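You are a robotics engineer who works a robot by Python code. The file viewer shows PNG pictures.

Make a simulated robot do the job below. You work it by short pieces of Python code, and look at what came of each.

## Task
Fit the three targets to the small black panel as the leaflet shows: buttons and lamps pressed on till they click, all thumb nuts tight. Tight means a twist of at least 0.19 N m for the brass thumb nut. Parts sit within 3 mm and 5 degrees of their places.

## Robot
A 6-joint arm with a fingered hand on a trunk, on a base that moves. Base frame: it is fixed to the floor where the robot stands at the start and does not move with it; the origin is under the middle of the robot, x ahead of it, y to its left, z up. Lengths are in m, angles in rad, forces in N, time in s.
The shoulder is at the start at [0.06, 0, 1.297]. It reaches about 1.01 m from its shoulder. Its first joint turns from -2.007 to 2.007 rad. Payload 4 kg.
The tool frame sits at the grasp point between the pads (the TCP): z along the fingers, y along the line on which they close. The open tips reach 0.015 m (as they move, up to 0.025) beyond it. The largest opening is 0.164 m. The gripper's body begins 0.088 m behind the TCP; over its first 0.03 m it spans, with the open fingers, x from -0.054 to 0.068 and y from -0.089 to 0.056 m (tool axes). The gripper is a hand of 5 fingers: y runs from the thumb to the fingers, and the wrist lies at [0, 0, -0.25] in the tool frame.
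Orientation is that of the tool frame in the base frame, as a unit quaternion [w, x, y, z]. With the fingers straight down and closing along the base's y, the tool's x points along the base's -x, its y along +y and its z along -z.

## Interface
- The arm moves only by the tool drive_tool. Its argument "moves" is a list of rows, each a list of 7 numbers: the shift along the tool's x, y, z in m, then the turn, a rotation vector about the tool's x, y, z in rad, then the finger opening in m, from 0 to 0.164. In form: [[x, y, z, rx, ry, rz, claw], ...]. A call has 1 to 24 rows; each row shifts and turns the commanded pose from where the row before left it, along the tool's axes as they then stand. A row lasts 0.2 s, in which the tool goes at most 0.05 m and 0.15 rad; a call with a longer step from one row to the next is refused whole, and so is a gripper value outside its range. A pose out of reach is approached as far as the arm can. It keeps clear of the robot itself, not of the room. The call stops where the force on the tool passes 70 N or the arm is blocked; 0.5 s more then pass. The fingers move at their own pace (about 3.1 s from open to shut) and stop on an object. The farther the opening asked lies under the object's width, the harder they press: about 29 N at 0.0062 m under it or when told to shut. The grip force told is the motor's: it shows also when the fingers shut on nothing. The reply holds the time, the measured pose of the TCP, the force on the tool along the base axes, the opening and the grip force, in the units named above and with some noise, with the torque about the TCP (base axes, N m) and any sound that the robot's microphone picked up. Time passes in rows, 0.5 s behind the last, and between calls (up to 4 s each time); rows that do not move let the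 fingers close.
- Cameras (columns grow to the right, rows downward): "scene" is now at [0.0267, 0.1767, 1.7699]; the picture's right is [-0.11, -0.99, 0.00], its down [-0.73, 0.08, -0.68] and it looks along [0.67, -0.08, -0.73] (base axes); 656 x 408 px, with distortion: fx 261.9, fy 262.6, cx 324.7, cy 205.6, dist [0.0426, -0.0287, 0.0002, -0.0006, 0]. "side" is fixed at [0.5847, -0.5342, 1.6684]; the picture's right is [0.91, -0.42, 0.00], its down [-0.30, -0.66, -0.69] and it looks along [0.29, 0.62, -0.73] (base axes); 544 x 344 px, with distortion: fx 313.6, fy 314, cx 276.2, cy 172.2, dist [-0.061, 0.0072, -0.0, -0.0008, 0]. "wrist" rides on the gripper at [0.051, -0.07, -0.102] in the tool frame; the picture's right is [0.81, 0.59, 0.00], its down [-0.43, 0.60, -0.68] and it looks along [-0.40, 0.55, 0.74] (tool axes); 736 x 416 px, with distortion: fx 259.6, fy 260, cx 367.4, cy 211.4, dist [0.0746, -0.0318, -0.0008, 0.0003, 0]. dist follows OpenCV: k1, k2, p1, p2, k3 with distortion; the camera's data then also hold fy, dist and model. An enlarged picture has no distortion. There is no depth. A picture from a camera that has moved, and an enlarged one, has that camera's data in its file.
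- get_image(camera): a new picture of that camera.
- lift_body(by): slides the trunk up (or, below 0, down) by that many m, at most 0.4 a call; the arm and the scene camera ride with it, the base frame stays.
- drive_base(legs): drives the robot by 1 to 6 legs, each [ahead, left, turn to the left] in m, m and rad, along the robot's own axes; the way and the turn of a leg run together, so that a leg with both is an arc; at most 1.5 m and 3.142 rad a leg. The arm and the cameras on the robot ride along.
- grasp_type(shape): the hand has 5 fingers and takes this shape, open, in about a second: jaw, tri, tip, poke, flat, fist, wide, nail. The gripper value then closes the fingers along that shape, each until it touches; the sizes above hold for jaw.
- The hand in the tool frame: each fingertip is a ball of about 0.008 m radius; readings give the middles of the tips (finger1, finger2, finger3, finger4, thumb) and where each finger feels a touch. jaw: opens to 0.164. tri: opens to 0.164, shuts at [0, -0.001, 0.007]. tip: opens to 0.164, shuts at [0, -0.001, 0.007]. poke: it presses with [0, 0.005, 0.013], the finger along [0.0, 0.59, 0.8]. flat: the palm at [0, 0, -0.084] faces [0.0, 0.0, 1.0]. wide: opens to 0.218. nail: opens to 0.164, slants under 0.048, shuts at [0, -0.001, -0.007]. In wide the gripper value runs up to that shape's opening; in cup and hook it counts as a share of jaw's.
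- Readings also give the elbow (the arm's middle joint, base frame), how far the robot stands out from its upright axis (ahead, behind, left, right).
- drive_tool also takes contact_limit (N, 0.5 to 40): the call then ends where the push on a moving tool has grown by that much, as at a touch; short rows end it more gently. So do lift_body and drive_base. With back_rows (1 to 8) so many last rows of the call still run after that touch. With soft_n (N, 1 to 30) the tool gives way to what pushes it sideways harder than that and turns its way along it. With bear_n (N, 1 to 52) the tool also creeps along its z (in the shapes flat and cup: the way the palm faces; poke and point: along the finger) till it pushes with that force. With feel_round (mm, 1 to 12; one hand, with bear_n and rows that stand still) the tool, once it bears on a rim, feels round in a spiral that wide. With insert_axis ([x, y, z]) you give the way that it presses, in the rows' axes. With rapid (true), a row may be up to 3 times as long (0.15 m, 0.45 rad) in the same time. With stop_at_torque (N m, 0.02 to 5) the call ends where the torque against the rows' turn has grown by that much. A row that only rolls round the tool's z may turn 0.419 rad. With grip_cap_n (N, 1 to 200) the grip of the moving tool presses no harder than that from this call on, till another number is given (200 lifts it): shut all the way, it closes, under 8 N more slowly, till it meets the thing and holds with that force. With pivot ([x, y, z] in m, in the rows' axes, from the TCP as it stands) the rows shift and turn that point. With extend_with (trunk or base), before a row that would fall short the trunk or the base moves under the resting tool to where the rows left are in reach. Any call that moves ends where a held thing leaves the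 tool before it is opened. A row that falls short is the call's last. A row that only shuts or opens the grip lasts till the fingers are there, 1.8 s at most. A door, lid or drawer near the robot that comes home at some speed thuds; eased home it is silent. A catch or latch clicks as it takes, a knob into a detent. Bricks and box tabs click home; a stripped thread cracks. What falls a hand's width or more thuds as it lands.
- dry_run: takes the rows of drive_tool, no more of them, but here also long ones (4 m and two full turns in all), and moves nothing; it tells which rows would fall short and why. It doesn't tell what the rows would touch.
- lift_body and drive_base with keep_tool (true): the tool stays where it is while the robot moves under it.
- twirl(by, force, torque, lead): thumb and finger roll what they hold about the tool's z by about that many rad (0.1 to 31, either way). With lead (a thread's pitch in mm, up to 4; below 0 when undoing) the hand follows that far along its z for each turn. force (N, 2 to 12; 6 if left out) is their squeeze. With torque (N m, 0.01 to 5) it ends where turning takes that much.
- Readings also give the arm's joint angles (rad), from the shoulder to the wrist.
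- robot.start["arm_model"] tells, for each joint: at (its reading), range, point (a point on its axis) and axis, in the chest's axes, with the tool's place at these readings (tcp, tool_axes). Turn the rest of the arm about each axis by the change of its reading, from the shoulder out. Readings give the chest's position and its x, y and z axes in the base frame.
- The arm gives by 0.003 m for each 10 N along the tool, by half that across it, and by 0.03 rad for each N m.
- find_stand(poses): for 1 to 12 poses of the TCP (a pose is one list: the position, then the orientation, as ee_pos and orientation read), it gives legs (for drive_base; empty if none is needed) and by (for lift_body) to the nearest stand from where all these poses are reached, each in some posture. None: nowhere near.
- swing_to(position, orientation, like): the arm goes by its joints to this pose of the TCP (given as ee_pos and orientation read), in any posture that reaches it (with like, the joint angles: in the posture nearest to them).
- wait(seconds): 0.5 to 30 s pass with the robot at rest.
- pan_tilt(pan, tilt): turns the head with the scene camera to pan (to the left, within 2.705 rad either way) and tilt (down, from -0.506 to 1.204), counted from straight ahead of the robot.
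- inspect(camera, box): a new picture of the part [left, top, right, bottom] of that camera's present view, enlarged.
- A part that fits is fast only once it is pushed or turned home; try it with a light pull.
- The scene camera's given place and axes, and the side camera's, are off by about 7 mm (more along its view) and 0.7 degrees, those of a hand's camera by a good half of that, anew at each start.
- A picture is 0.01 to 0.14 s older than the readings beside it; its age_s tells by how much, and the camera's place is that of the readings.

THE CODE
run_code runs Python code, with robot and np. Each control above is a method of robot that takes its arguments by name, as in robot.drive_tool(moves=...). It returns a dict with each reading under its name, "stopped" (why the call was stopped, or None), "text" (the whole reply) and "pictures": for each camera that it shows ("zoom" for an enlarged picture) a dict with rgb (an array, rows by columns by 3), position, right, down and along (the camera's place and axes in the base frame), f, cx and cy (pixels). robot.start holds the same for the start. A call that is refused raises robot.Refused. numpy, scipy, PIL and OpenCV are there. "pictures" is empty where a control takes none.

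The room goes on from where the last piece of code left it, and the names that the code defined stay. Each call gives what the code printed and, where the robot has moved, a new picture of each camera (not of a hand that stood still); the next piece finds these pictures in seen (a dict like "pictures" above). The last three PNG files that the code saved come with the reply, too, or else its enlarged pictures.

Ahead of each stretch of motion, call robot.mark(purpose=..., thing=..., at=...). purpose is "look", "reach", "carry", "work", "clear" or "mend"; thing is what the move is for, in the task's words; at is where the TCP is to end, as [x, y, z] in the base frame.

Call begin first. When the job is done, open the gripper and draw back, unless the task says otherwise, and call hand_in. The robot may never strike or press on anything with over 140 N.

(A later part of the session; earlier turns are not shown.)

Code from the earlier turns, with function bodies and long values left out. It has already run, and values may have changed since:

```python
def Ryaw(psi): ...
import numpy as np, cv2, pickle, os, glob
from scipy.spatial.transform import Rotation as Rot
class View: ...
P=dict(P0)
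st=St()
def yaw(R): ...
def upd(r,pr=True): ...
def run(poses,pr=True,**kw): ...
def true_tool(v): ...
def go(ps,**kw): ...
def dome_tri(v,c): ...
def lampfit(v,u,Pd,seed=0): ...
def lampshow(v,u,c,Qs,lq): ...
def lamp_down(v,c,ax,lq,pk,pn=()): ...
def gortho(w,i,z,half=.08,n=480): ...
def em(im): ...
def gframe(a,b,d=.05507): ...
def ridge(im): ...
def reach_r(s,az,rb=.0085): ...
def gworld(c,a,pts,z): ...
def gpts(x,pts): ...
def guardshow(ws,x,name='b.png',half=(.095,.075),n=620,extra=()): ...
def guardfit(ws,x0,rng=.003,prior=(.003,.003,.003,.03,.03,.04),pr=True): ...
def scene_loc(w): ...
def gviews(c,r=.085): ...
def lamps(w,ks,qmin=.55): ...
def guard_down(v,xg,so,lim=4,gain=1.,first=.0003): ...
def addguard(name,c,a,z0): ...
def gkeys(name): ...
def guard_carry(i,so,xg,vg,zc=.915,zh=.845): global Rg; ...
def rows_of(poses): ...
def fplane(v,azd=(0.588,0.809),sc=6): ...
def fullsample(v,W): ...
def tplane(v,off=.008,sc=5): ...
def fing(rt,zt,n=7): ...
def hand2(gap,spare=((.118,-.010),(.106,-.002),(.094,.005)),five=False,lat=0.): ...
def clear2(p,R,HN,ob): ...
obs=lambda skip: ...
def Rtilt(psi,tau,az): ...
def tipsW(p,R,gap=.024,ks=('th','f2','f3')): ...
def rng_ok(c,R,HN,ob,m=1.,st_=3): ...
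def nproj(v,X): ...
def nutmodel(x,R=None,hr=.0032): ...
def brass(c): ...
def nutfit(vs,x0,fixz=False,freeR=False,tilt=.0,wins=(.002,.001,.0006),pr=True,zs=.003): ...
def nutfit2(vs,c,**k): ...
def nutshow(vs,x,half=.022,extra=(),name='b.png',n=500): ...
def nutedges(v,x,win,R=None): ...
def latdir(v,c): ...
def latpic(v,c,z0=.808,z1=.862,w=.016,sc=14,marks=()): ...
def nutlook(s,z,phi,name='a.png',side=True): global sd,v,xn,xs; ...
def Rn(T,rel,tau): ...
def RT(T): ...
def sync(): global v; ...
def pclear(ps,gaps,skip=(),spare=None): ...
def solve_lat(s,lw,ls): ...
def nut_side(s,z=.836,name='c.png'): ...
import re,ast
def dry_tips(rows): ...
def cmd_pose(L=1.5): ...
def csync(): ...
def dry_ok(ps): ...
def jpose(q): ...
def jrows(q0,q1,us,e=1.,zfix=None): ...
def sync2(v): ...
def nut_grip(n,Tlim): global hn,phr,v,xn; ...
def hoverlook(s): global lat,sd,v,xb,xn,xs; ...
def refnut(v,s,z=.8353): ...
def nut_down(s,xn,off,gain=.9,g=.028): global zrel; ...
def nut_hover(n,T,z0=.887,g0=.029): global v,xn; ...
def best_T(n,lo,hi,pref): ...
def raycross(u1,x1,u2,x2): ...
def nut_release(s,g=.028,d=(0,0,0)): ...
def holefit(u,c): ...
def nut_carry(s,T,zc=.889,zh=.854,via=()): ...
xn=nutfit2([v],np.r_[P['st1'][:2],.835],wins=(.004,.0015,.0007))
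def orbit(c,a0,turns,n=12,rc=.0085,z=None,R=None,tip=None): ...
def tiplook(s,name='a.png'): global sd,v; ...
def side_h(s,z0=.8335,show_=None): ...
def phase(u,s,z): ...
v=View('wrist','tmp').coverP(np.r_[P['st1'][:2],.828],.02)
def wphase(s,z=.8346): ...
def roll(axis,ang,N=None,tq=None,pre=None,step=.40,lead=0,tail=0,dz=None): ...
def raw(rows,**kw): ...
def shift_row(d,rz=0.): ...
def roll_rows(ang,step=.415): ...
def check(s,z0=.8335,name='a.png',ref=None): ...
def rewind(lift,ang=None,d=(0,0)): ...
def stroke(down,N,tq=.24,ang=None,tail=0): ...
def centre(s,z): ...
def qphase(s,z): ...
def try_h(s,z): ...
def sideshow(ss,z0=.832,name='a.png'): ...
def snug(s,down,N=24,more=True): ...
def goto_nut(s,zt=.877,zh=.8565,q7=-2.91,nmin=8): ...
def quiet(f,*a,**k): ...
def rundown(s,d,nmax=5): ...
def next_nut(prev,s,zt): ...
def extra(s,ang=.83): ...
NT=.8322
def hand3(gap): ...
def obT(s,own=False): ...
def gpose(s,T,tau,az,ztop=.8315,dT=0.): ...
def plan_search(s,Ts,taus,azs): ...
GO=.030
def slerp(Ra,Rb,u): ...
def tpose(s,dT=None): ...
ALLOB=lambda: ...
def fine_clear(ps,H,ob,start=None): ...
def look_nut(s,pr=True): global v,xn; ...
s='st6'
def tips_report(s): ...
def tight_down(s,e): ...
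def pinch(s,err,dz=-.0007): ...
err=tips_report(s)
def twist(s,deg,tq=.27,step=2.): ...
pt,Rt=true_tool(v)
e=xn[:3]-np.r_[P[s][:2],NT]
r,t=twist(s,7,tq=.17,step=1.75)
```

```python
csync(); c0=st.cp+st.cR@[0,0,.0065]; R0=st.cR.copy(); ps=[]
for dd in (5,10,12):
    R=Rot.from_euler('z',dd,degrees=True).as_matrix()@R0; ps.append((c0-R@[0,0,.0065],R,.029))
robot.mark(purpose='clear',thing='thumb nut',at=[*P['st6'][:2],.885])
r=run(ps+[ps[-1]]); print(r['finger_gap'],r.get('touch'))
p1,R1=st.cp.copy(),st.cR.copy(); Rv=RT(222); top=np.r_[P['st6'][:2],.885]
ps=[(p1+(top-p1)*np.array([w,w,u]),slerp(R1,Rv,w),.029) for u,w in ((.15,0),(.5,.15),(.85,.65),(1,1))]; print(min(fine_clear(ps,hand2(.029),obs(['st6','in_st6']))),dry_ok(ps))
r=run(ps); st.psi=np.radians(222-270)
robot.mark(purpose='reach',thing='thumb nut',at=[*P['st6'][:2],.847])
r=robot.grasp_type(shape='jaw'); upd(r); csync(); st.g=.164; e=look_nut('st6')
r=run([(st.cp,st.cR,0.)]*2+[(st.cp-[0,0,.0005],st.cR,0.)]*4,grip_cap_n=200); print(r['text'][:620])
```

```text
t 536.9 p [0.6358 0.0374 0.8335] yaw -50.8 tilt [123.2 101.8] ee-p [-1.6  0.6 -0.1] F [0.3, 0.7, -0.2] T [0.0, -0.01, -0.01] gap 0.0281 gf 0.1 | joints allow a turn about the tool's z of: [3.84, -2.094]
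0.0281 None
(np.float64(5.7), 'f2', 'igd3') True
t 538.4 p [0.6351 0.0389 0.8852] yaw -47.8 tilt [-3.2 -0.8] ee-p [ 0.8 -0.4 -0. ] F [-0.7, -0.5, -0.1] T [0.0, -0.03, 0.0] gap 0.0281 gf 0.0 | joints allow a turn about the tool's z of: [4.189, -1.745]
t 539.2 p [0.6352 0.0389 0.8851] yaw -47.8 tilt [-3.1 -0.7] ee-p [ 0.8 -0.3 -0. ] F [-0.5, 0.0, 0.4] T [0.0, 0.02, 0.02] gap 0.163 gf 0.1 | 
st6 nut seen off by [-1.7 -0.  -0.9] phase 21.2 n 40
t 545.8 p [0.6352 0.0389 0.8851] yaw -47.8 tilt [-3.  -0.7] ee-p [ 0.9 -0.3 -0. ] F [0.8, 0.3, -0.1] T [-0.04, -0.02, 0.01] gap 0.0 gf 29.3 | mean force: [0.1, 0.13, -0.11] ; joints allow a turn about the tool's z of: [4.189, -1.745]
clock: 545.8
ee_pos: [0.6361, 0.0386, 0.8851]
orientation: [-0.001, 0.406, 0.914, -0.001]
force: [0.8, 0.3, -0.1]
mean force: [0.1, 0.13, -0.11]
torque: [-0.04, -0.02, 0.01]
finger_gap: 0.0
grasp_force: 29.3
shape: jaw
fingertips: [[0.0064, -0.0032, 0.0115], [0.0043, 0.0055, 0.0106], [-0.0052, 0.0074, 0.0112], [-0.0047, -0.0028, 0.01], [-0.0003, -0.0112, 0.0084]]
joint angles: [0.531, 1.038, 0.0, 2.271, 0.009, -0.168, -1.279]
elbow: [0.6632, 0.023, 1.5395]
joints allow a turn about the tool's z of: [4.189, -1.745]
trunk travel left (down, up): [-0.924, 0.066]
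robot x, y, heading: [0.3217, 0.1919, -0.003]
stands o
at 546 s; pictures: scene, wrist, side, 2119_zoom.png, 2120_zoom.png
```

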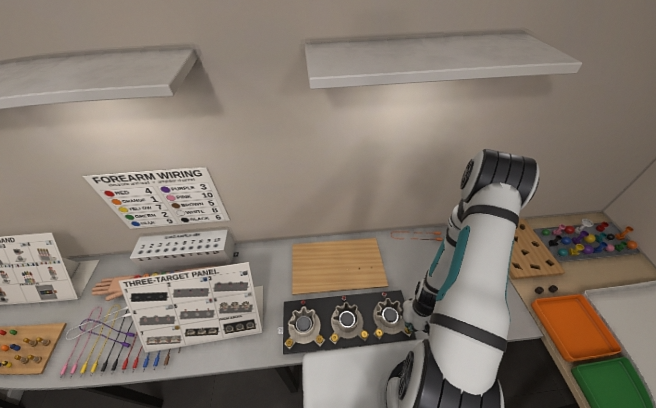

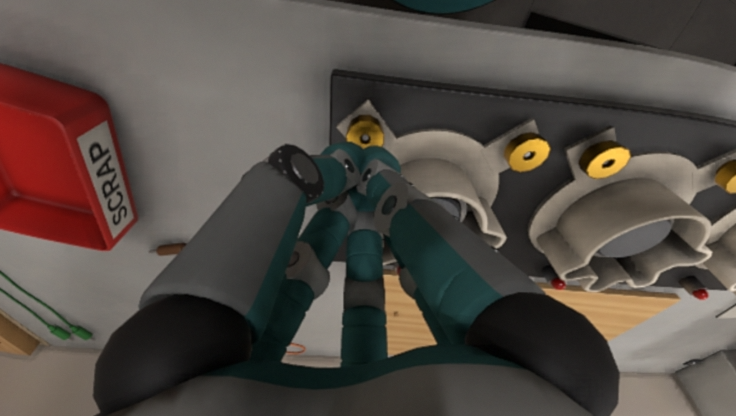

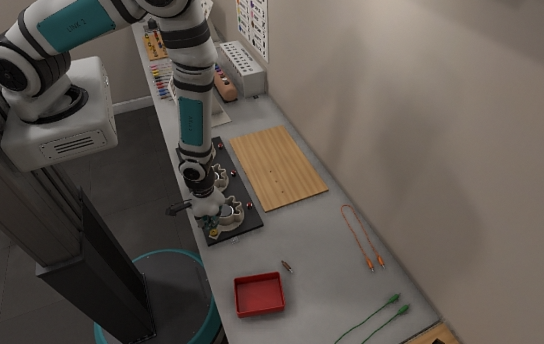

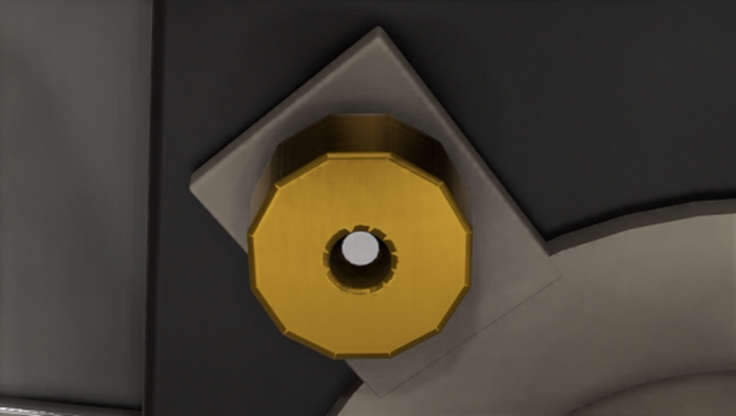

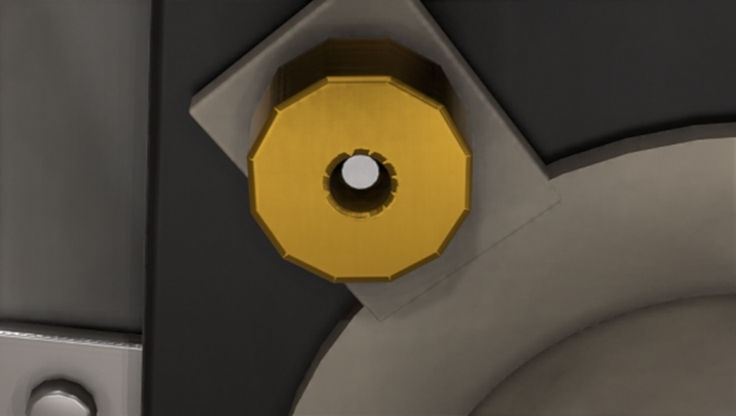

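```python
import inspect as _i
GP=0.
print(NT)
for k in range(2): d=centre('st6',NT)
csync(); print(st.cp, np.degrees(st.psi), st.cR.round(4))
e=look_nut('st6')
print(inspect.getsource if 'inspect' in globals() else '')
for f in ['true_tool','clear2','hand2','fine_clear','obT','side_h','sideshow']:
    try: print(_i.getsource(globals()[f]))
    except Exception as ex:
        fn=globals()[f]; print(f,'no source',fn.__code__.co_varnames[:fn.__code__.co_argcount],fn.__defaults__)
```

```text
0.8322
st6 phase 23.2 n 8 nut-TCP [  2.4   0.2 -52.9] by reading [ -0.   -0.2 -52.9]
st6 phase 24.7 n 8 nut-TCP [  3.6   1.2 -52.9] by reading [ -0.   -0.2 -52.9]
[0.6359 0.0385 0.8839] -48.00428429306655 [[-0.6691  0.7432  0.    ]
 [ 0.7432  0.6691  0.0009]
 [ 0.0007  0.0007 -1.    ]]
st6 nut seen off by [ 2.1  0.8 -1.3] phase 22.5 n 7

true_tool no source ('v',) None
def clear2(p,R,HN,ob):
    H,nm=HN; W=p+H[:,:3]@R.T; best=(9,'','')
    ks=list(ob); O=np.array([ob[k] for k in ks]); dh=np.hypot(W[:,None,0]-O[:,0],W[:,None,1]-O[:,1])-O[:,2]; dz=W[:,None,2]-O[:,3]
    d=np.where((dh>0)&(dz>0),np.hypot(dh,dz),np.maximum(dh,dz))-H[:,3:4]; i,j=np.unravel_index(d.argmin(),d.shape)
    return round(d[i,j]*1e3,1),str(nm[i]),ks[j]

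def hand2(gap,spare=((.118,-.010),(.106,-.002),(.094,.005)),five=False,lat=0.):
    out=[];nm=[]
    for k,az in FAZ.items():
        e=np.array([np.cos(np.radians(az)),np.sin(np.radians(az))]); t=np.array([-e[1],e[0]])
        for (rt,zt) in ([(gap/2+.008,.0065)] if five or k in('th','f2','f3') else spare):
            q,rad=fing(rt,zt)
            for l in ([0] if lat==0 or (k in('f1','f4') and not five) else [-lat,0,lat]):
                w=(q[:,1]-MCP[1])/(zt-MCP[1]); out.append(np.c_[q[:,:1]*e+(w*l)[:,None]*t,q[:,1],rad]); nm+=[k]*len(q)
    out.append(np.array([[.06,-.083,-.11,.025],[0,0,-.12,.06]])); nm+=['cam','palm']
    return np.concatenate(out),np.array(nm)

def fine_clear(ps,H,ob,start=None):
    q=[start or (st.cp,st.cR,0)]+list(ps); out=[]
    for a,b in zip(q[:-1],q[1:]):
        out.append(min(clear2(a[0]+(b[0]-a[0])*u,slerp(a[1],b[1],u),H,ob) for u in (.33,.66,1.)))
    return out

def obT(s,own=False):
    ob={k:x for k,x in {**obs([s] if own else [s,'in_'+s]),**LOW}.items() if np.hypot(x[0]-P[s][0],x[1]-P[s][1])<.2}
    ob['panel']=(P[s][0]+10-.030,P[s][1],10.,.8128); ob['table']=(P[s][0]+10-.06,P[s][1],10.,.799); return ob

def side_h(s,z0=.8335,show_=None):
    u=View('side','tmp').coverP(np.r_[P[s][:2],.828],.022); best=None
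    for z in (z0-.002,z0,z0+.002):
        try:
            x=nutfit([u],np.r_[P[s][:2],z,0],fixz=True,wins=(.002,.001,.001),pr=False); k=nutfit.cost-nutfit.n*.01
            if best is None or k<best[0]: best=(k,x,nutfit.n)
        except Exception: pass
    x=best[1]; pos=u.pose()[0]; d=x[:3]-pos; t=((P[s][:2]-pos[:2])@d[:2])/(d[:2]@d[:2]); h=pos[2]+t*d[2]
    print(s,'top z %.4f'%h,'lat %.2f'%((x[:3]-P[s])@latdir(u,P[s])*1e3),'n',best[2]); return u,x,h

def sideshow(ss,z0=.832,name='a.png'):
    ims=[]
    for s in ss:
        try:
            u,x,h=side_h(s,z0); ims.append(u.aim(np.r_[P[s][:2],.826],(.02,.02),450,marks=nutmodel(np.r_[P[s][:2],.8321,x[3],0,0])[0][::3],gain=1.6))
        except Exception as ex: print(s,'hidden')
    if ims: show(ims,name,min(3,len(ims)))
at 546 s; pictures: scene, wrist, side, 2129_zoom.png, 2134_zoom.png, 2135_zoom.png
```

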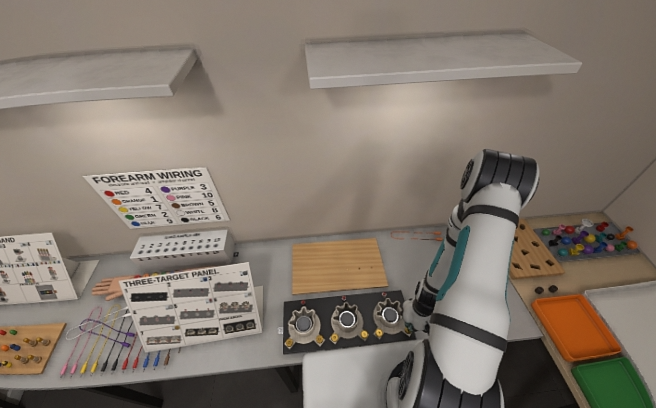

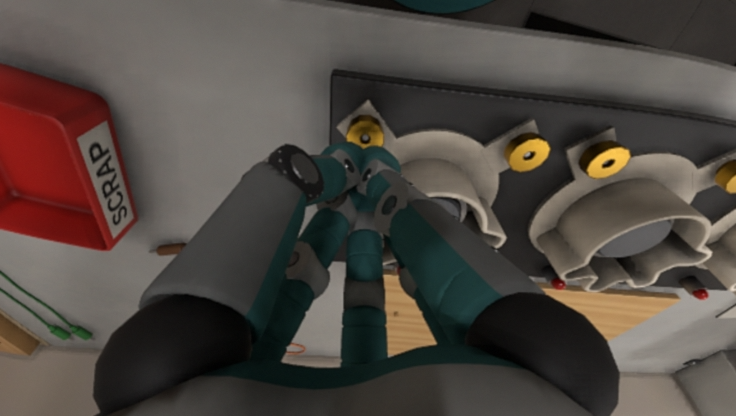

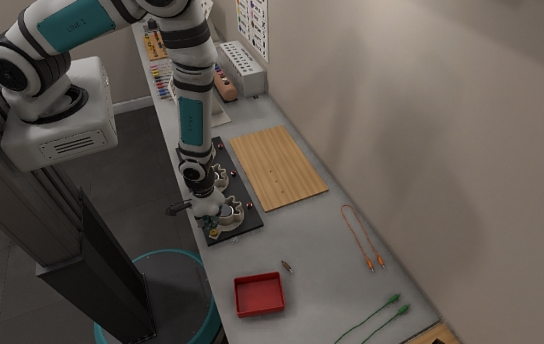

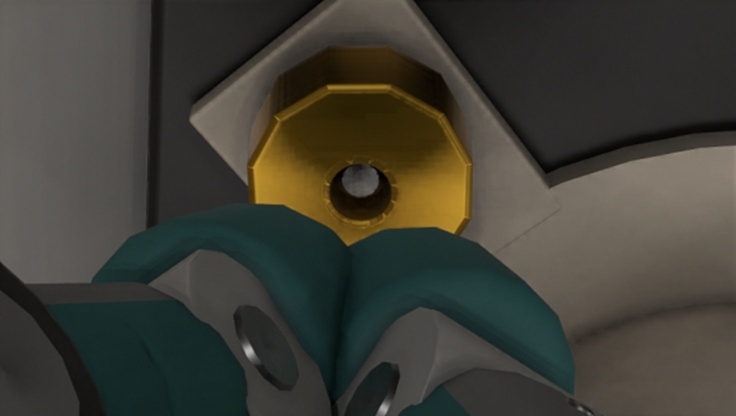

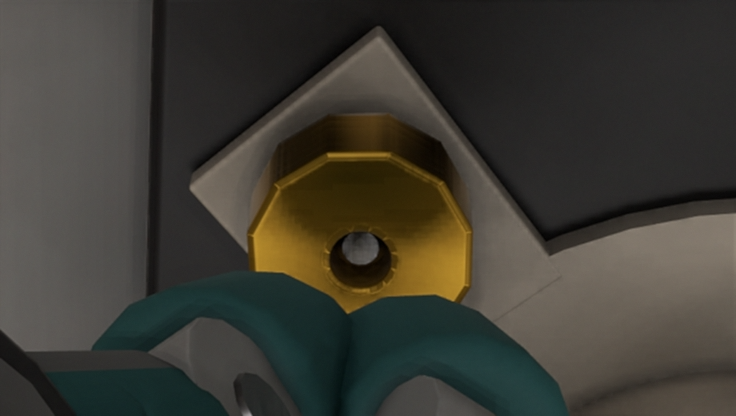

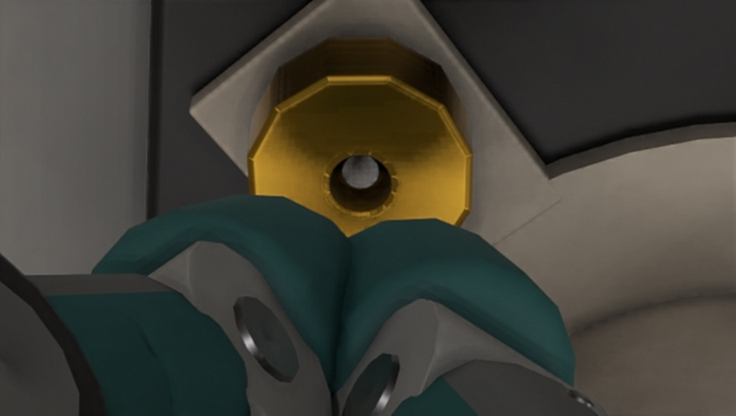

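```python
s='st6'
robot.mark(purpose='reach',thing='thumb nut',at=[*P[s][:2],.851])
csync(); d=np.r_[P[s][:2]+np.array([.0006,.0003]),.8535]-st.cp
r=raw([shift_row(d*.6),shift_row(d*.4)])
print(r['text'])
robot.mark(purpose='work',thing='thumb nut',at=[*P[s][:2],.849])
r=raw([[0,0,0,0,0,0,GP]]*6,bear_n=40,insert_axis=[0,0,1])
print(r['text'])
```

```text
t 546.6 p [0.6372 0.0401 0.8533] yaw -47.9 tilt [-1.7 -1. ] ee-p [-0.8 -1.3  0.6] F [0.4, -0.1, 0.3] T [-0.01, -0.01, 0.0] gap 0.0 gf 29.1 | joints allow a turn about the tool's z of: [4.189, -1.745]
   turned -0  q5,6,7 [0.007, -0.199, -1.278]
clock: 546.6
ee_pos: [0.6364, 0.0388, 0.8539]
orientation: [-0.001, 0.406, 0.914, -0.001]
force: [0.4, -0.1, 0.3]
torque: [-0.01, -0.01, 0.0]
finger_gap: 0.0
grasp_force: 29.1
shape: jaw
fingertips: [[0.0056, -0.0034, 0.0096], [0.0043, 0.0055, 0.0106], [-0.0042, 0.0061, 0.0111], [-0.0038, -0.0028, 0.0105], [-0.0007, -0.011, 0.0085]]
joint angles: [0.531, 1.138, 0.0, 2.203, 0.007, -0.199, -1.278]
elbow: [0.673, 0.0184, 1.5073]
joints allow a turn about the tool's z of: [4.189, -1.745]
trunk travel left (down, up): [-0.924, 0.066]
robot x, y, heading: [0.3217, 0.1919, -0.003]
stands out: [0.43, 0.325, 0.308, 0.321]
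chest position: [0.3236, 0.1895, 1.3946]
chest axes: [[1.0, -0.0044, -0.0012], [0.0044, 1.0, 0.0001], [0.0012, -0.0001, 1.0]]
head pan, tilt: [-0.112, 0.824]
t 548.0 p [0.6361 0.0387 0.8512] yaw -47.8 tilt [-5.9 -1. ] ee-p [ 0.9  0.2 -0.6] F [-1.3, -0.2, 39.2] T [0.08, 0.17, 0.02] gap 0.0 gf 29.5 | mean force: [-0.89, -0.44, 29.74] ; joints allow a turn about the tool's z of: [4.189, -1.745]
   turned 0  q5,6,7 [0.01, -0.19, -1.279]
clock: 548.0
ee_pos: [0.637, 0.0389, 0.8506]
orientation: [-0.002, 0.407, 0.914, -0.001]
force: [-1.3, -0.2, 39.2]
mean force: [-0.89, -0.44, 29.74]
torque: [0.08, 0.17, 0.02]
finger_gap: 0.0
grasp_force: 29.5
shape: jaw
fingertips: [[0.0051, -0.003, 0.0104], [0.0043, 0.0055, 0.0106], [-0.005, 0.0067, 0.011], [-0.0053, -0.0023, 0.0094], [-0.0007, -0.0103, 0.0082]]
joint angles: [0.529, 1.147, 0.0, 2.192, 0.01, -0.19, -1.279]
elbow: [0.6714, 0.0195, 1.5036]
joints allow a turn about the tool's z of: [4.189, -1.745]
trunk travel left (down, up): [-0.924, 0.066]
robot x, y, heading: [0.3217, 0.1919, -0.003]
stands out: [0.428, 0.325, 0.308, 0.321]
chest position: [0.3214, 0.1913, 1.3951]
chest axes: [[1.0, -0.0045, 0.0004], [0.0045, 1.0, -0.0006], [-0.0004, 0.0006, 1.0]]
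head pan, tilt: [-0.112, 0.824]
at 548 s; pictures: scene, wrist, side
```

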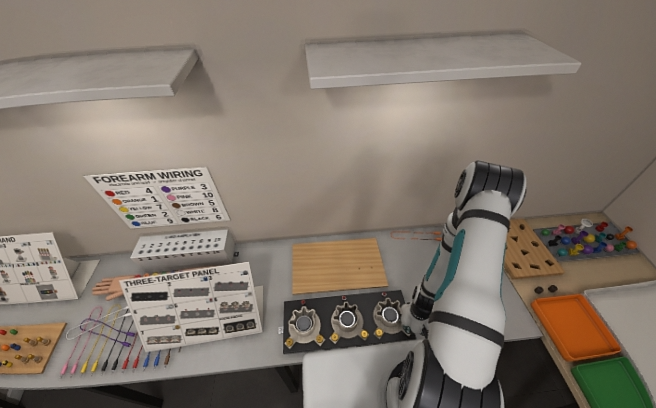

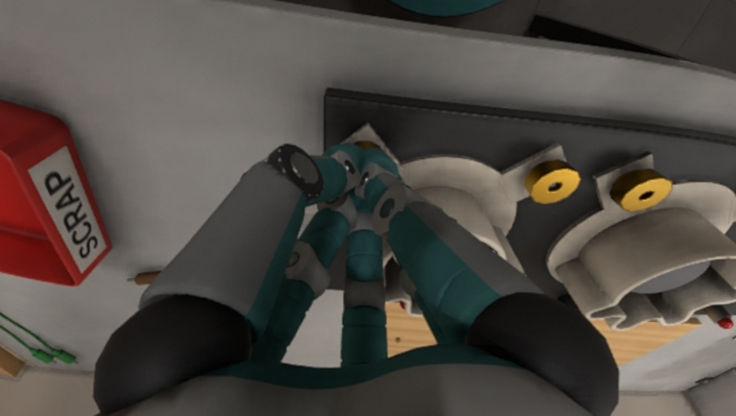

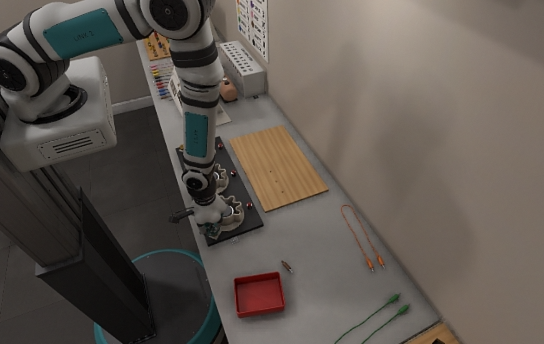

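```python
def nutpic(s,name=None):
    u=View('wrist','tmp').coverP(np.r_[P[s][:2],.826],.018)
    return u
z0=robot.inspect(camera='wrist',box=[335,120,405,160])['pictures']['zoom']['rgb']
r=raw([[0,0,0,0,0,.125,GP]]*4,bear_n=46,insert_axis=[0,0,1],stop_at_torque=.25)
print(r['text'])
z1=robot.inspect(camera='wrist',box=[335,120,405,160])['pictures']['zoom']['rgb']
from PIL import Image
Image.fromarray(np.clip(np.concatenate([z0,z1],0)*1.6,0,255).astype('uint8')).save('a.png')
```

```text
t 549.4 p [0.6361 0.0389 0.8522] yaw -76.2 tilt [-4.6  0.9] ee-p [ 0.8 -0.2 -1.6] F [-2.4, -4.8, 47.3] T [0.09, 0.14, 0.24] gap 0.0 gf 29.3 | joints allow a turn about the tool's z of: [3.665, -2.269]
   turned 29  q5,6,7 [0.012, -0.19, -0.787]
clock: 549.4
ee_pos: [0.6369, 0.0387, 0.8506]
orientation: [-0.002, 0.617, 0.787, -0.001]
force: [-2.4, -4.8, 47.3]
torque: [0.09, 0.14, 0.24]
finger_gap: 0.0
grasp_force: 29.3
shape: jaw
fingertips: [[0.0051, -0.003, 0.0104], [0.0043, 0.0055, 0.0106], [-0.0046, 0.0069, 0.0107], [-0.0053, -0.0023, 0.0094], [0.0002, -0.0107, 0.0077]]
joint angles: [0.529, 1.147, 0.0, 2.19, 0.012, -0.19, -0.787]
elbow: [0.6714, 0.0195, 1.5036]
joints allow a turn about the tool's z of: [3.665, -2.269]
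trunk travel left (down, up): [-0.924, 0.066]
robot x, y, heading: [0.3217, 0.1919, -0.003]
stands out: [0.428, 0.325, 0.308, 0.321]
chest position: [0.3214, 0.1895, 1.3944]
chest axes: [[1.0, -0.0044, 0.0009], [0.0044, 1.0, -0.0005], [-0.0009, 0.0005, 1.0]]
head pan, tilt: [-0.112, 0.824]
at 549 s; pictures: scene, wrist, side, a.png
```

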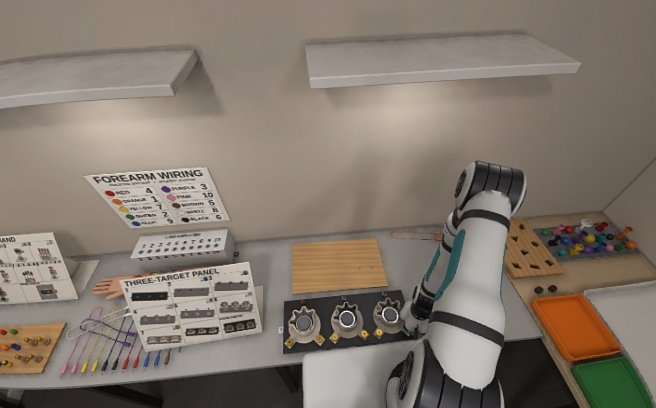

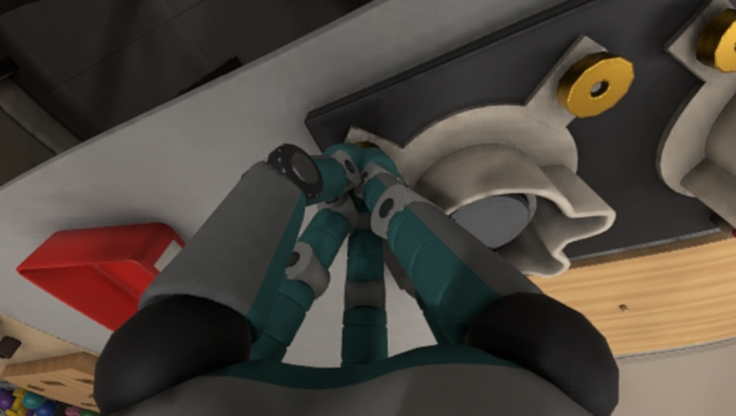

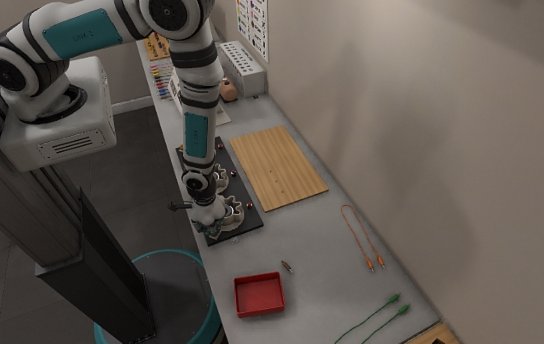

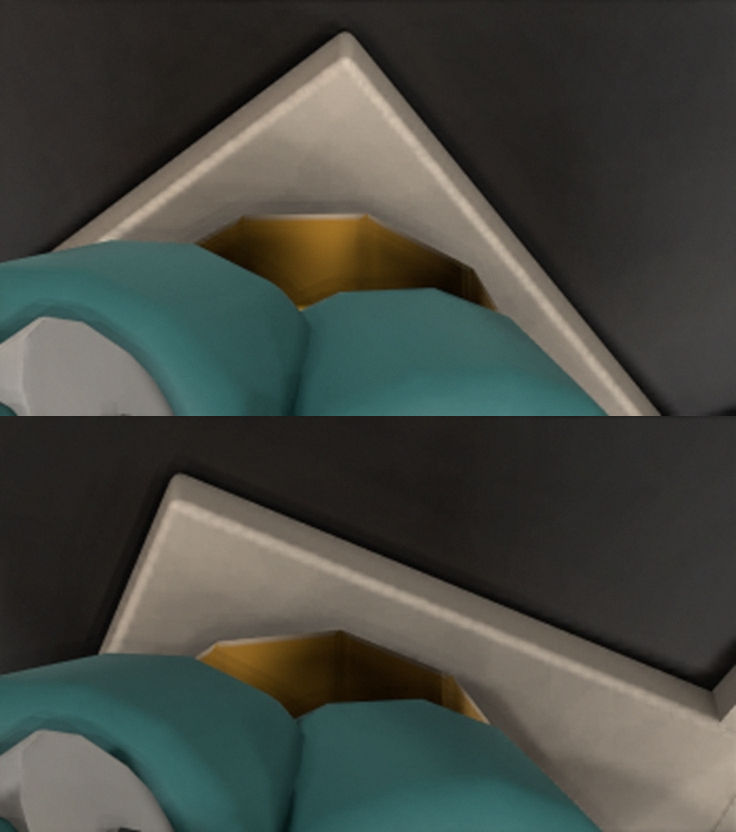

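```python
r=raw([[0,0,0,0,0,.1,GP]]*3,bear_n=48,insert_axis=[0,0,1],stop_at_torque=.12)
print(r['text'])
z2=robot.inspect(camera='wrist',box=[335,120,405,160])['pictures']['zoom']['rgb']
Image.fromarray(np.clip(np.concatenate([z1,z2],0)*1.6,0,255).astype('uint8')).save('a.png')
```

```text
t 550.5 p [0.6369 0.0385 0.85  ] yaw -93.1 tilt [0.3 6.5] ee-p [-0.4  0.2  0.5] F [-2.5, -1.3, 46.9] T [0.24, 0.05, 0.29] gap 0.0 gf 28.7 | joints allow a turn about the tool's z of: [3.491, -2.443]
   turned 17  q5,6,7 [-0.03, -0.194, -0.457]
clock: 550.5
ee_pos: [0.6365, 0.0387, 0.8505]
orientation: [-0.002, 0.726, 0.688, 0.003]
force: [-2.5, -1.3, 46.9]
torque: [0.24, 0.05, 0.29]
finger_gap: 0.0
grasp_force: 28.7
shape: jaw
fingertips: [[0.0045, -0.0044, 0.0105], [0.0068, 0.005, 0.0112], [-0.0028, 0.0084, 0.0113], [-0.0046, -0.001, 0.0093], [0.0002, -0.0107, 0.0077]]
joint angles: [0.538, 1.147, 0.0, 2.192, -0.03, -0.194, -0.457]
elbow: [0.6718, 0.016, 1.5068]
joints allow a turn about the tool's z of: [3.491, -2.443]
trunk travel left (down, up): [-0.924, 0.066]
robot x, y, heading: [0.3217, 0.192, -0.003]
stands out: [0.426, 0.325, 0.308, 0.321]
chest position: [0.3216, 0.1898, 1.3943]
chest axes: [[1.0, -0.0044, 0.0008], [0.0044, 1.0, -0.0006], [-0.0007, 0.0006, 1.0]]
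head pan, tilt: [-0.112, 0.824]
at 550 s; pictures: scene, wrist, side, a.png
```

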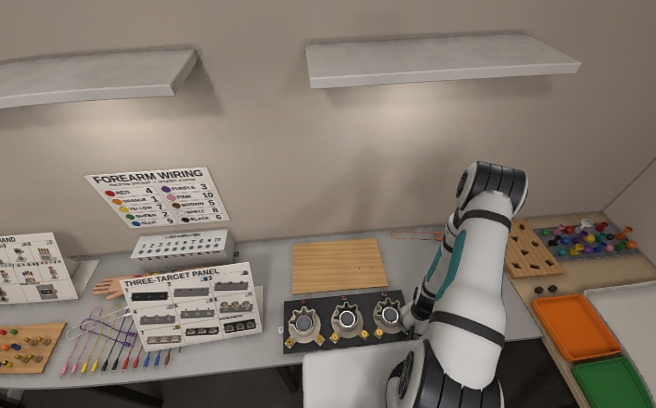

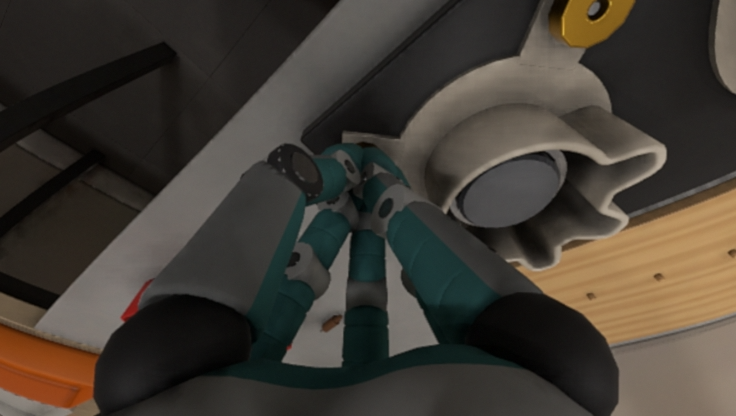

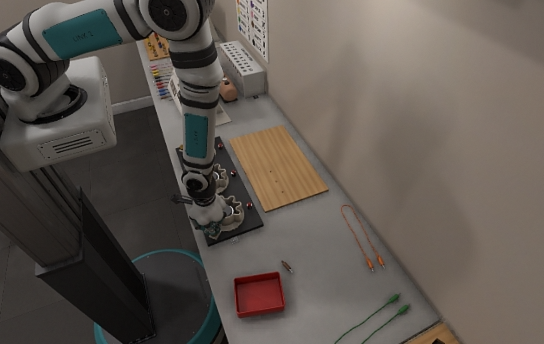

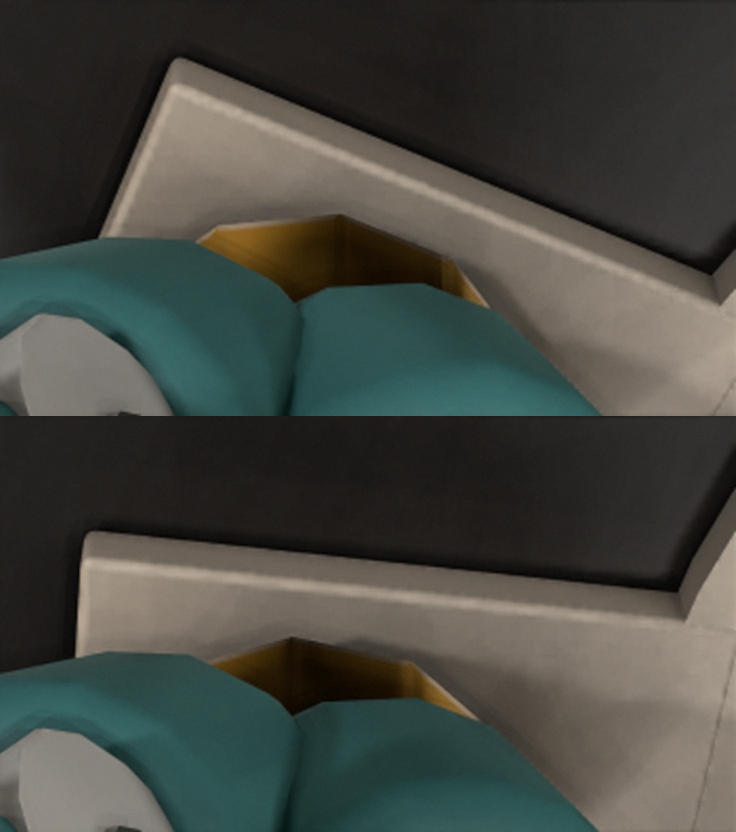

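```python
HS=hand2(0.,five=True); HS=(HS[0]+np.array([0,0,.0045,0]),HS[1])
def hop_plan(s,T0,zt,n,zend=.8535,off=(.0006,.0003)):
    csync(); p0=st.cp.copy(); tgt=np.r_[P[s][:2]+np.array(off),zend]
    psi1=np.radians(T0-270); psi1+=2*np.pi*np.round((st.psi-psi1)/(2*np.pi)) if hop_plan.near else 0
    ps=[(np.r_[p0[:2],.858],Ryaw(st.psi),GP)]
    for k in range(1,n+1):
        u=k/n; w=np.clip((u-hop_plan.a)/(hop_plan.b-hop_plan.a),0,1); w=w*w*(3-2*w)
        z=.858+(zt-.858)*min(1,u/.2) if u<=hop_plan.c else zt+(zend-zt)*(u-hop_plan.c)/(1-hop_plan.c)
        ps.append((np.r_[p0[:2]+(tgt[:2]-p0[:2])*w,z],Ryaw(st.psi+(psi1-st.psi)*min(1,u/.9)),GP))
    return ps,psi1
hop_plan.near=False; hop_plan.a=.1; hop_plan.b=.85; hop_plan.c=.7
print(np.degrees(st.psi))
ps,psi1=hop_plan('st5',180,.888,7)
ob=ALLOB()
print([k for k in ob][:60])
for q,c in zip(ps,fine_clear(ps,HS,ob,start=(np.r_[st.cp[:2],.853],st.cR,0))): print(q[0].round(4),round(np.degrees(yaw(q[1]))),c)
print(np.round(rows_of(ps),3)); print(dry_ok(ps))
```

```text
-93.83414803693002
['st1', 'st2', 'st3', 'st4', 'st5', 'st6', 'ila1', 'ila2', 'ila3', 'igd3', 'igd3_l0_49', 'igd3_l0_42', 'igd3_l1_49', 'igd3_l1_42', 'igd3_l2_49', 'igd3_l2_42', 'igd3_l3_49', 'igd3_l3_42', 'igd2', 'igd2_l0_49', 'igd2_l0_42', 'igd2_l1_49', 'igd2_l1_42', 'igd2_l2_49', 'igd2_l2_42', 'igd2_l3_49', 'igd2_l3_42', 'igd1', 'igd1_l0_49', 'igd1_l0_42', 'igd1_l1_49', 'igd1_l1_42', 'igd1_l2_49', 'igd1_l2_42', 'igd1_l3_49', 'igd1_l3_42', 'in_st6', 'in_st5', 'in_st4', 'in_st3', 'in_st2', 'in_st1', 'pl1', 'earst1', 'earst2', 'pl2', 'earst3', 'earst4', 'pl3', 'earst5', 'earst6']
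[0.6367 0.0389 0.858 ] -94 (np.float64(3.4), 'f4', 'in_st6')
[0.6367 0.04   0.8794] -93 (np.float64(13.9), 'th', 'in_st6')
[0.6369 0.0558 0.888 ] -93 (np.float64(19.7), 'f2', 'igd3')
[0.6373 0.0837 0.888 ] -92 (np.float64(13.8), 'f2', 'igd3')
[0.6377 0.1146 0.888 ] -91 (np.float64(13.8), 'f2', 'igd3')
[0.6381 0.1393 0.8864] -91 (np.float64(16.4), 'f3', 'igd3')
[0.6382 0.1487 0.8699] -90 (np.float64(17.8), 'f3', 'igd3')
[0.6382 0.1487 0.8535] -90 (np.float64(2.3), 'th', 'in_st5')
[[ 0.     0.    -0.023  0.    -0.001  0.     0.   ]
 [ 0.001 -0.    -0.021  0.     0.    -0.011  0.   ]
 [ 0.016 -0.001 -0.009  0.     0.    -0.011  0.   ]
 [ 0.028 -0.001  0.     0.     0.    -0.011  0.   ]
 [ 0.031 -0.001  0.     0.     0.    -0.011  0.   ]
 [ 0.025 -0.     0.002  0.     0.    -0.011  0.   ]
 [ 0.009  0.     0.016  0.     0.    -0.011  0.   ]
 [ 0.     0.     0.016  0.     0.    -0.003  0.   ]]
True
at 550 s; pictures: scene, wrist, side
```

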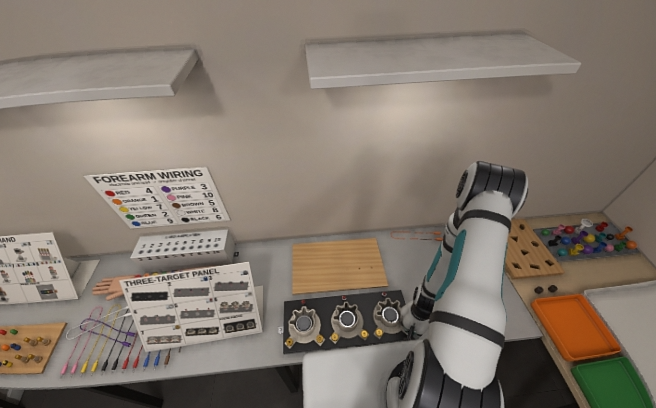

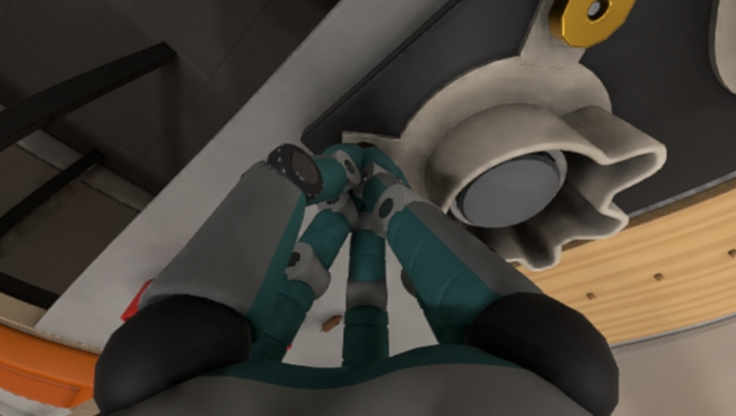

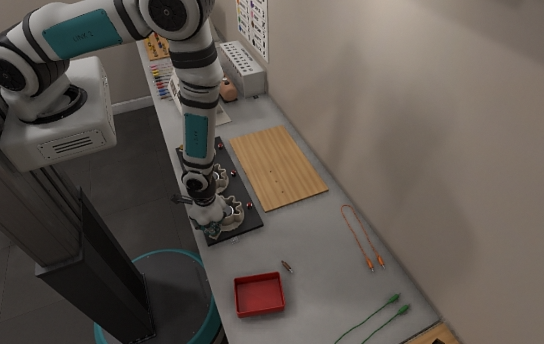

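```python
def znut(): return robot.inspect(camera='wrist',box=[335,120,405,160])['pictures']['zoom']['rgb']
def stack(ims): Image.fromarray(np.clip(np.concatenate([q[120:340] for q in ims],0)*1.8,0,255).astype('uint8')).save('a.png')
def hop(s,ps,psi1,**kw):
    robot.mark(purpose='reach',thing='thumb nut',at=[*map(float,P[s][:2]),.851])
    r=robot.drive_tool(moves=[list(map(float,q)) for q in rows_of(ps)],**kw); upd(r); st.psi=psi1; csync(); print('  cp',st.cp.round(4),r['joint angles'][4:],r['fingertips'],r['stopped']); return r
def press(s,n=48):
    robot.mark(purpose='work',thing='thumb nut',at=[*map(float,P[s][:2]),.8505])
    r=raw([[0,0,0,0,0,0,GP]]*5,bear_n=n,insert_axis=[0,0,1]); print(r['fingertips']); return r
def turn(n,step=.125,lim=.3,N=48):
    r=raw([[0,0,0,0,0,step,GP]]*n,bear_n=N,insert_axis=[0,0,1],stop_at_torque=lim); print(r['stopped'],r['fingertips']); return r
s='st5'
r=hop(s,ps,psi1)
assert not r['stopped'] and abs(r['force'][2])<8 and np.linalg.norm(np.array(r['ee_pos'])-ps[-1][0])<.003
r=press(s); Z=[znut()]
r=turn(2); Z.append(znut()); stack(Z)
```

```text
t 553.1 p [0.638  0.1469 0.8545] yaw -89.9 tilt [-5.1 -1.6] ee-p [-0.1  0.3 -1. ] F [0.1, 1.2, -0.6] T [0.02, -0.03, -0.02] gap 0.0 gf 28.8 | joints allow a turn about the tool's z of: [3.142, -2.793]
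  cp [0.638  0.1491 0.8544] [0.007, -0.291, -0.171] [[0.0048, -0.0034, 0.0109], [0.0058, 0.0061, 0.0121], [-0.0031, 0.0072, 0.0106], [-0.0038, -0.0018, 0.0107], [0.0, -0.0102, 0.0078]] None
t 554.2 p [0.6381 0.1471 0.8522] yaw -90.0 tilt [11.4  6.8] ee-p [-0.3  0.1 -0.4] F [1.4, 2.0, 47.2] T [0.37, -0.4, -0.01] gap 0.0 gf 28.8 | mean force: [0.92, 1.35, 30.4] ; joints allow a turn about the tool's z of: [3.142, -2.793]
   turned -0  q5,6,7 [-0.03, -0.309, -0.148]
[[0.0047, -0.0037, 0.0105], [0.0063, 0.0047, 0.0116], [-0.004, 0.0079, 0.0114], [-0.0043, -0.0027, 0.0096], [-0.0008, -0.0115, 0.0075]]
t 555.1 p [0.6371 0.1482 0.8525] yaw -104.0 tilt [16.4  5.1] ee-p [-0.1 -0.6 -0.5] F [-0.9, 1.6, 48.7] T [0.27, -0.35, 0.12] gap 0.0 gf 28.6 | joints allow a turn about the tool's z of: [2.793, -2.967]
   turned 14  q5,6,7 [-0.033, -0.319, 0.101]
None [[0.0047, -0.0037, 0.0105], [0.0063, 0.0047, 0.0116], [-0.004, 0.0079, 0.0114], [-0.004, -0.0028, 0.0099], [-0.0008, -0.0115, 0.0075]]
at 555 s; pictures: scene, wrist, side, a.png
```

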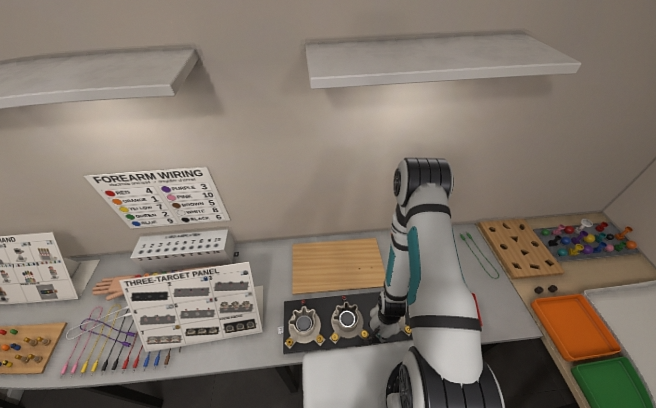

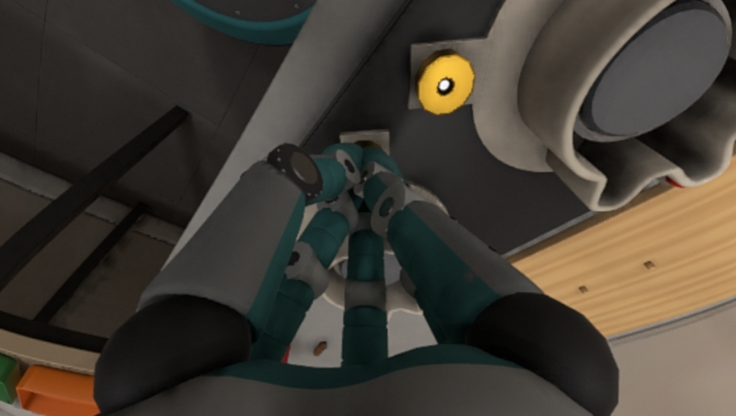

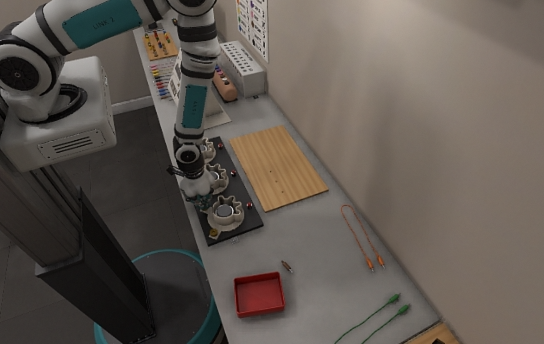

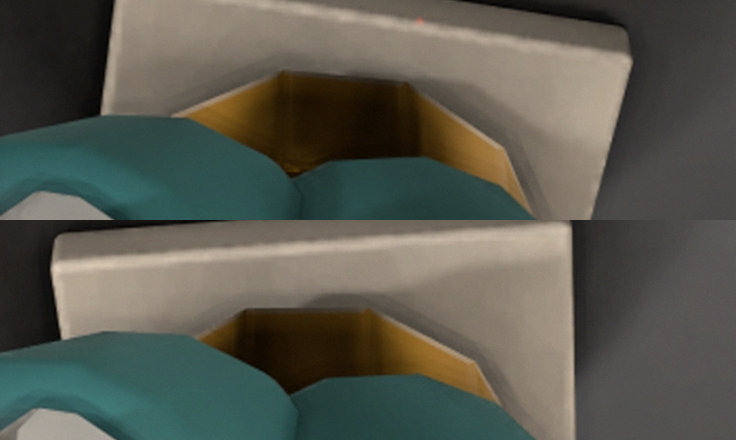

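```python
r=turn(3,lim=.2,N=50); Z.append(znut()); stack(Z)
```

```text
t 556.2 p [0.6378 0.148  0.8523] yaw -125.1 tilt [17.4  4.8] ee-p [-1.  -0.5 -0.4] F [-0.2, 1.2, 47.8] T [0.09, -0.36, 0.25] gap 0.0 gf 28.3 | joints allow a turn about the tool's z of: [2.443, -3.491]
   turned 21  q5,6,7 [-0.03, -0.321, 0.466]
None [[0.0047, -0.0037, 0.0105], [0.006, 0.0043, 0.0108], [-0.0033, 0.0068, 0.0114], [-0.004, -0.0028, 0.0099], [0.0, -0.0109, 0.009]]
at 556 s; pictures: scene, wrist, side, a.png
```

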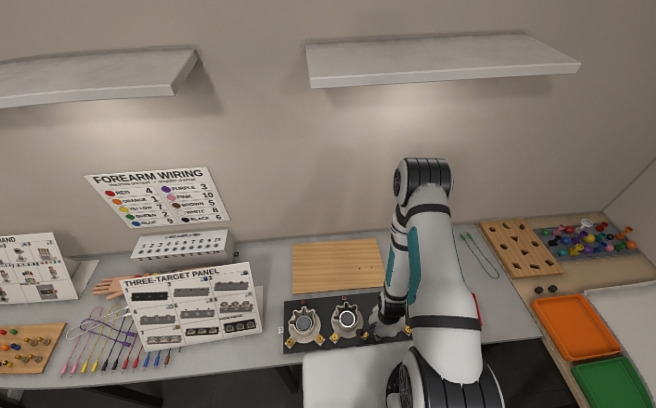

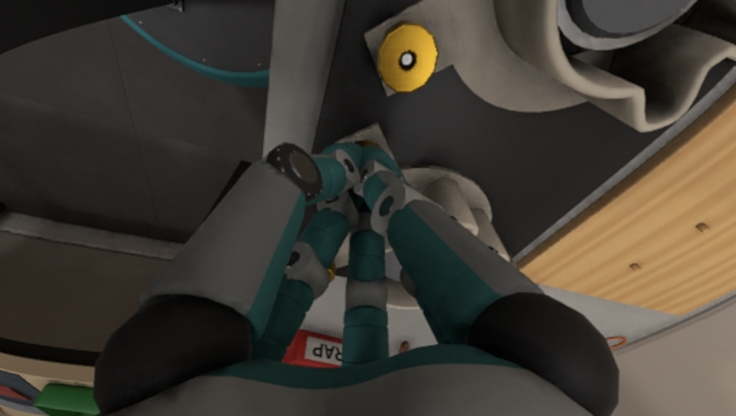

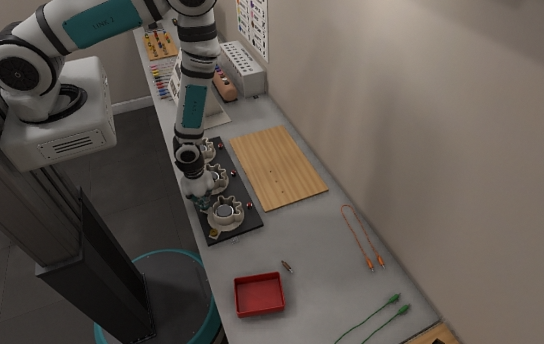

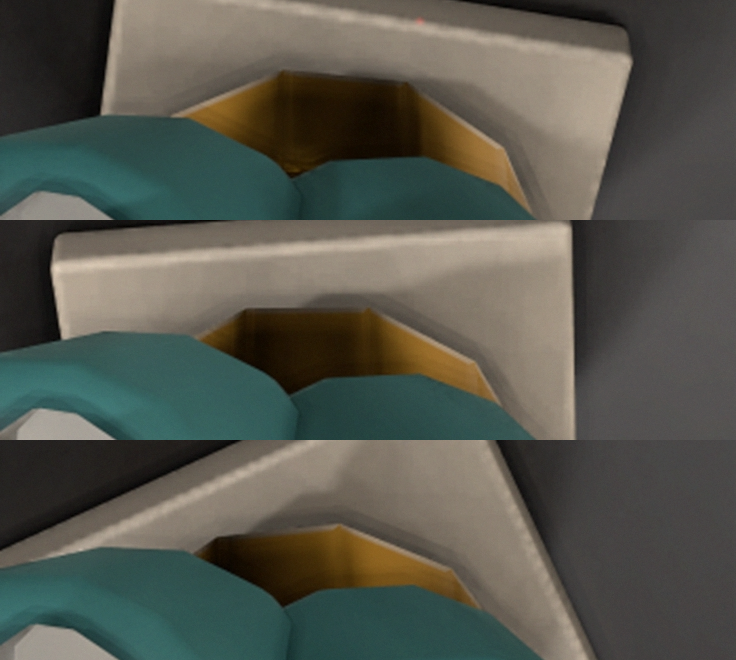

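```python
r=turn(2,step=.11,lim=.1,N=50); Z.append(znut()); stack(Z[-2:])
print(np.degrees(st.psi))
hop_plan.a=.05; hop_plan.b=.8; hop_plan.c=.7
for T0 in (250,220,130):
    ps,psi1=hop_plan('st4',T0,.866,6)
    print(T0,[(c[0],c[1],c[2]) for c in fine_clear(ps,HS,{k:x for k,x in ob.items() if k not in('in_st5','st5','in_st4','st4')},start=(np.r_[st.cp[:2],.853],st.cR,0))])
for T in range(0,360,15):
    print(T,clear2(np.r_[P['st4'][:2],.851],RT(T),HS,obT('st4')),end='; ')
```

```text
t 557.1 p [0.6387 0.1484 0.8506] yaw -137.7 tilt [12.8 -0.2] ee-p [-1.9 -0.5  1.4] F [0.0, 1.1, 48.1] T [0.19, -0.34, 0.22] gap 0.0 gf 29.3 | joints allow a turn about the tool's z of: [2.269, -3.665]
   turned 13  q5,6,7 [-0.009, -0.312, 0.675]
None [[0.0047, -0.005, 0.0101], [0.0067, 0.004, 0.0109], [-0.0021, 0.0093, 0.0112], [-0.0044, -0.0011, 0.0093], [0.0, -0.0109, 0.009]]
-138.39183874337093
250 [(np.float64(12.5), 'f2', 'igd3'), (np.float64(15.8), 'f3', 'igd3'), (np.float64(19.1), 'f3', 'igd3'), (np.float64(27.1), 'f2', 'igd2'), (np.float64(20.5), 'f2', 'igd2'), (np.float64(12.9), 'f3', 'igd2'), (np.float64(7.9), 'f3', 'igd2')]
220 [(np.float64(12.5), 'f2', 'igd3'), (np.float64(16.2), 'f3', 'igd3'), (np.float64(19.7), 'f3', 'igd3'), (np.float64(28.1), 'f2', 'igd2'), (np.float64(17.8), 'f2', 'igd2'), (np.float64(14.0), 'f2', 'igd2'), (np.float64(12.1), 'f2', 'igd2')]
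130 [(np.float64(12.5), 'f2', 'igd3'), (np.float64(15.9), 'f2', 'igd3'), (np.float64(23.5), 'f2', 'igd3'), (np.float64(27.3), 'f1', 'igd2'), (np.float64(18.2), 'f1', 'igd2'), (np.float64(12.4), 'f1', 'igd2'), (np.float64(8.3), 'f1', 'igd2')]
0 (np.float64(10.4), 'f4', 'igd2'); 15 (np.float64(10.6), 'th', 'igd2'); 30 (np.float64(7.4), 'th', 'igd2'); 45 (np.float64(6.4), 'th', 'igd2'); 60 (np.float64(7.8), 'th', 'igd2'); 75 (np.float64(11.3), 'th', 'igd2'); 90 (np.float64(9.8), 'f1', 'igd2'); 105 (np.float64(7.0), 'f1', 'igd2'); 120 (np.float64(6.5), 'f1', 'igd2'); 135 (np.float64(8.3), 'f1', 'igd2'); 150 (np.float64(12.2), 'f1', 'igd2'); 165 (np.float64(9.0), 'f2', 'igd2'); 180 (np.float64(6.7), 'f2', 'igd2'); 195 (np.float64(6.7), 'f2', 'igd2'); 210 (np.float64(9.0), 'f2', 'igd2'); 225 (np.float64(12.4), 'f3', 'igd2'); 240 (np.float64(8.4), 'f3', 'igd2'); 255 (np.float64(6.6), 'f3', 'igd2'); 270 (np.float64(7.0), 'f3', 'igd2'); 285 (np.float64(9.7), 'f3', 'igd2'); 300 (np.float64(11.4), 'f4', 'igd2'); 315 (np.float64(7.9), 'f4', 'igd2'); 330 (np.float64(6.5), 'f4', 'igd2'); 345 (np.float64(7.3), 'f4', 'igd2');
at 557 s; pictures: scene, wrist, side, a.png
```

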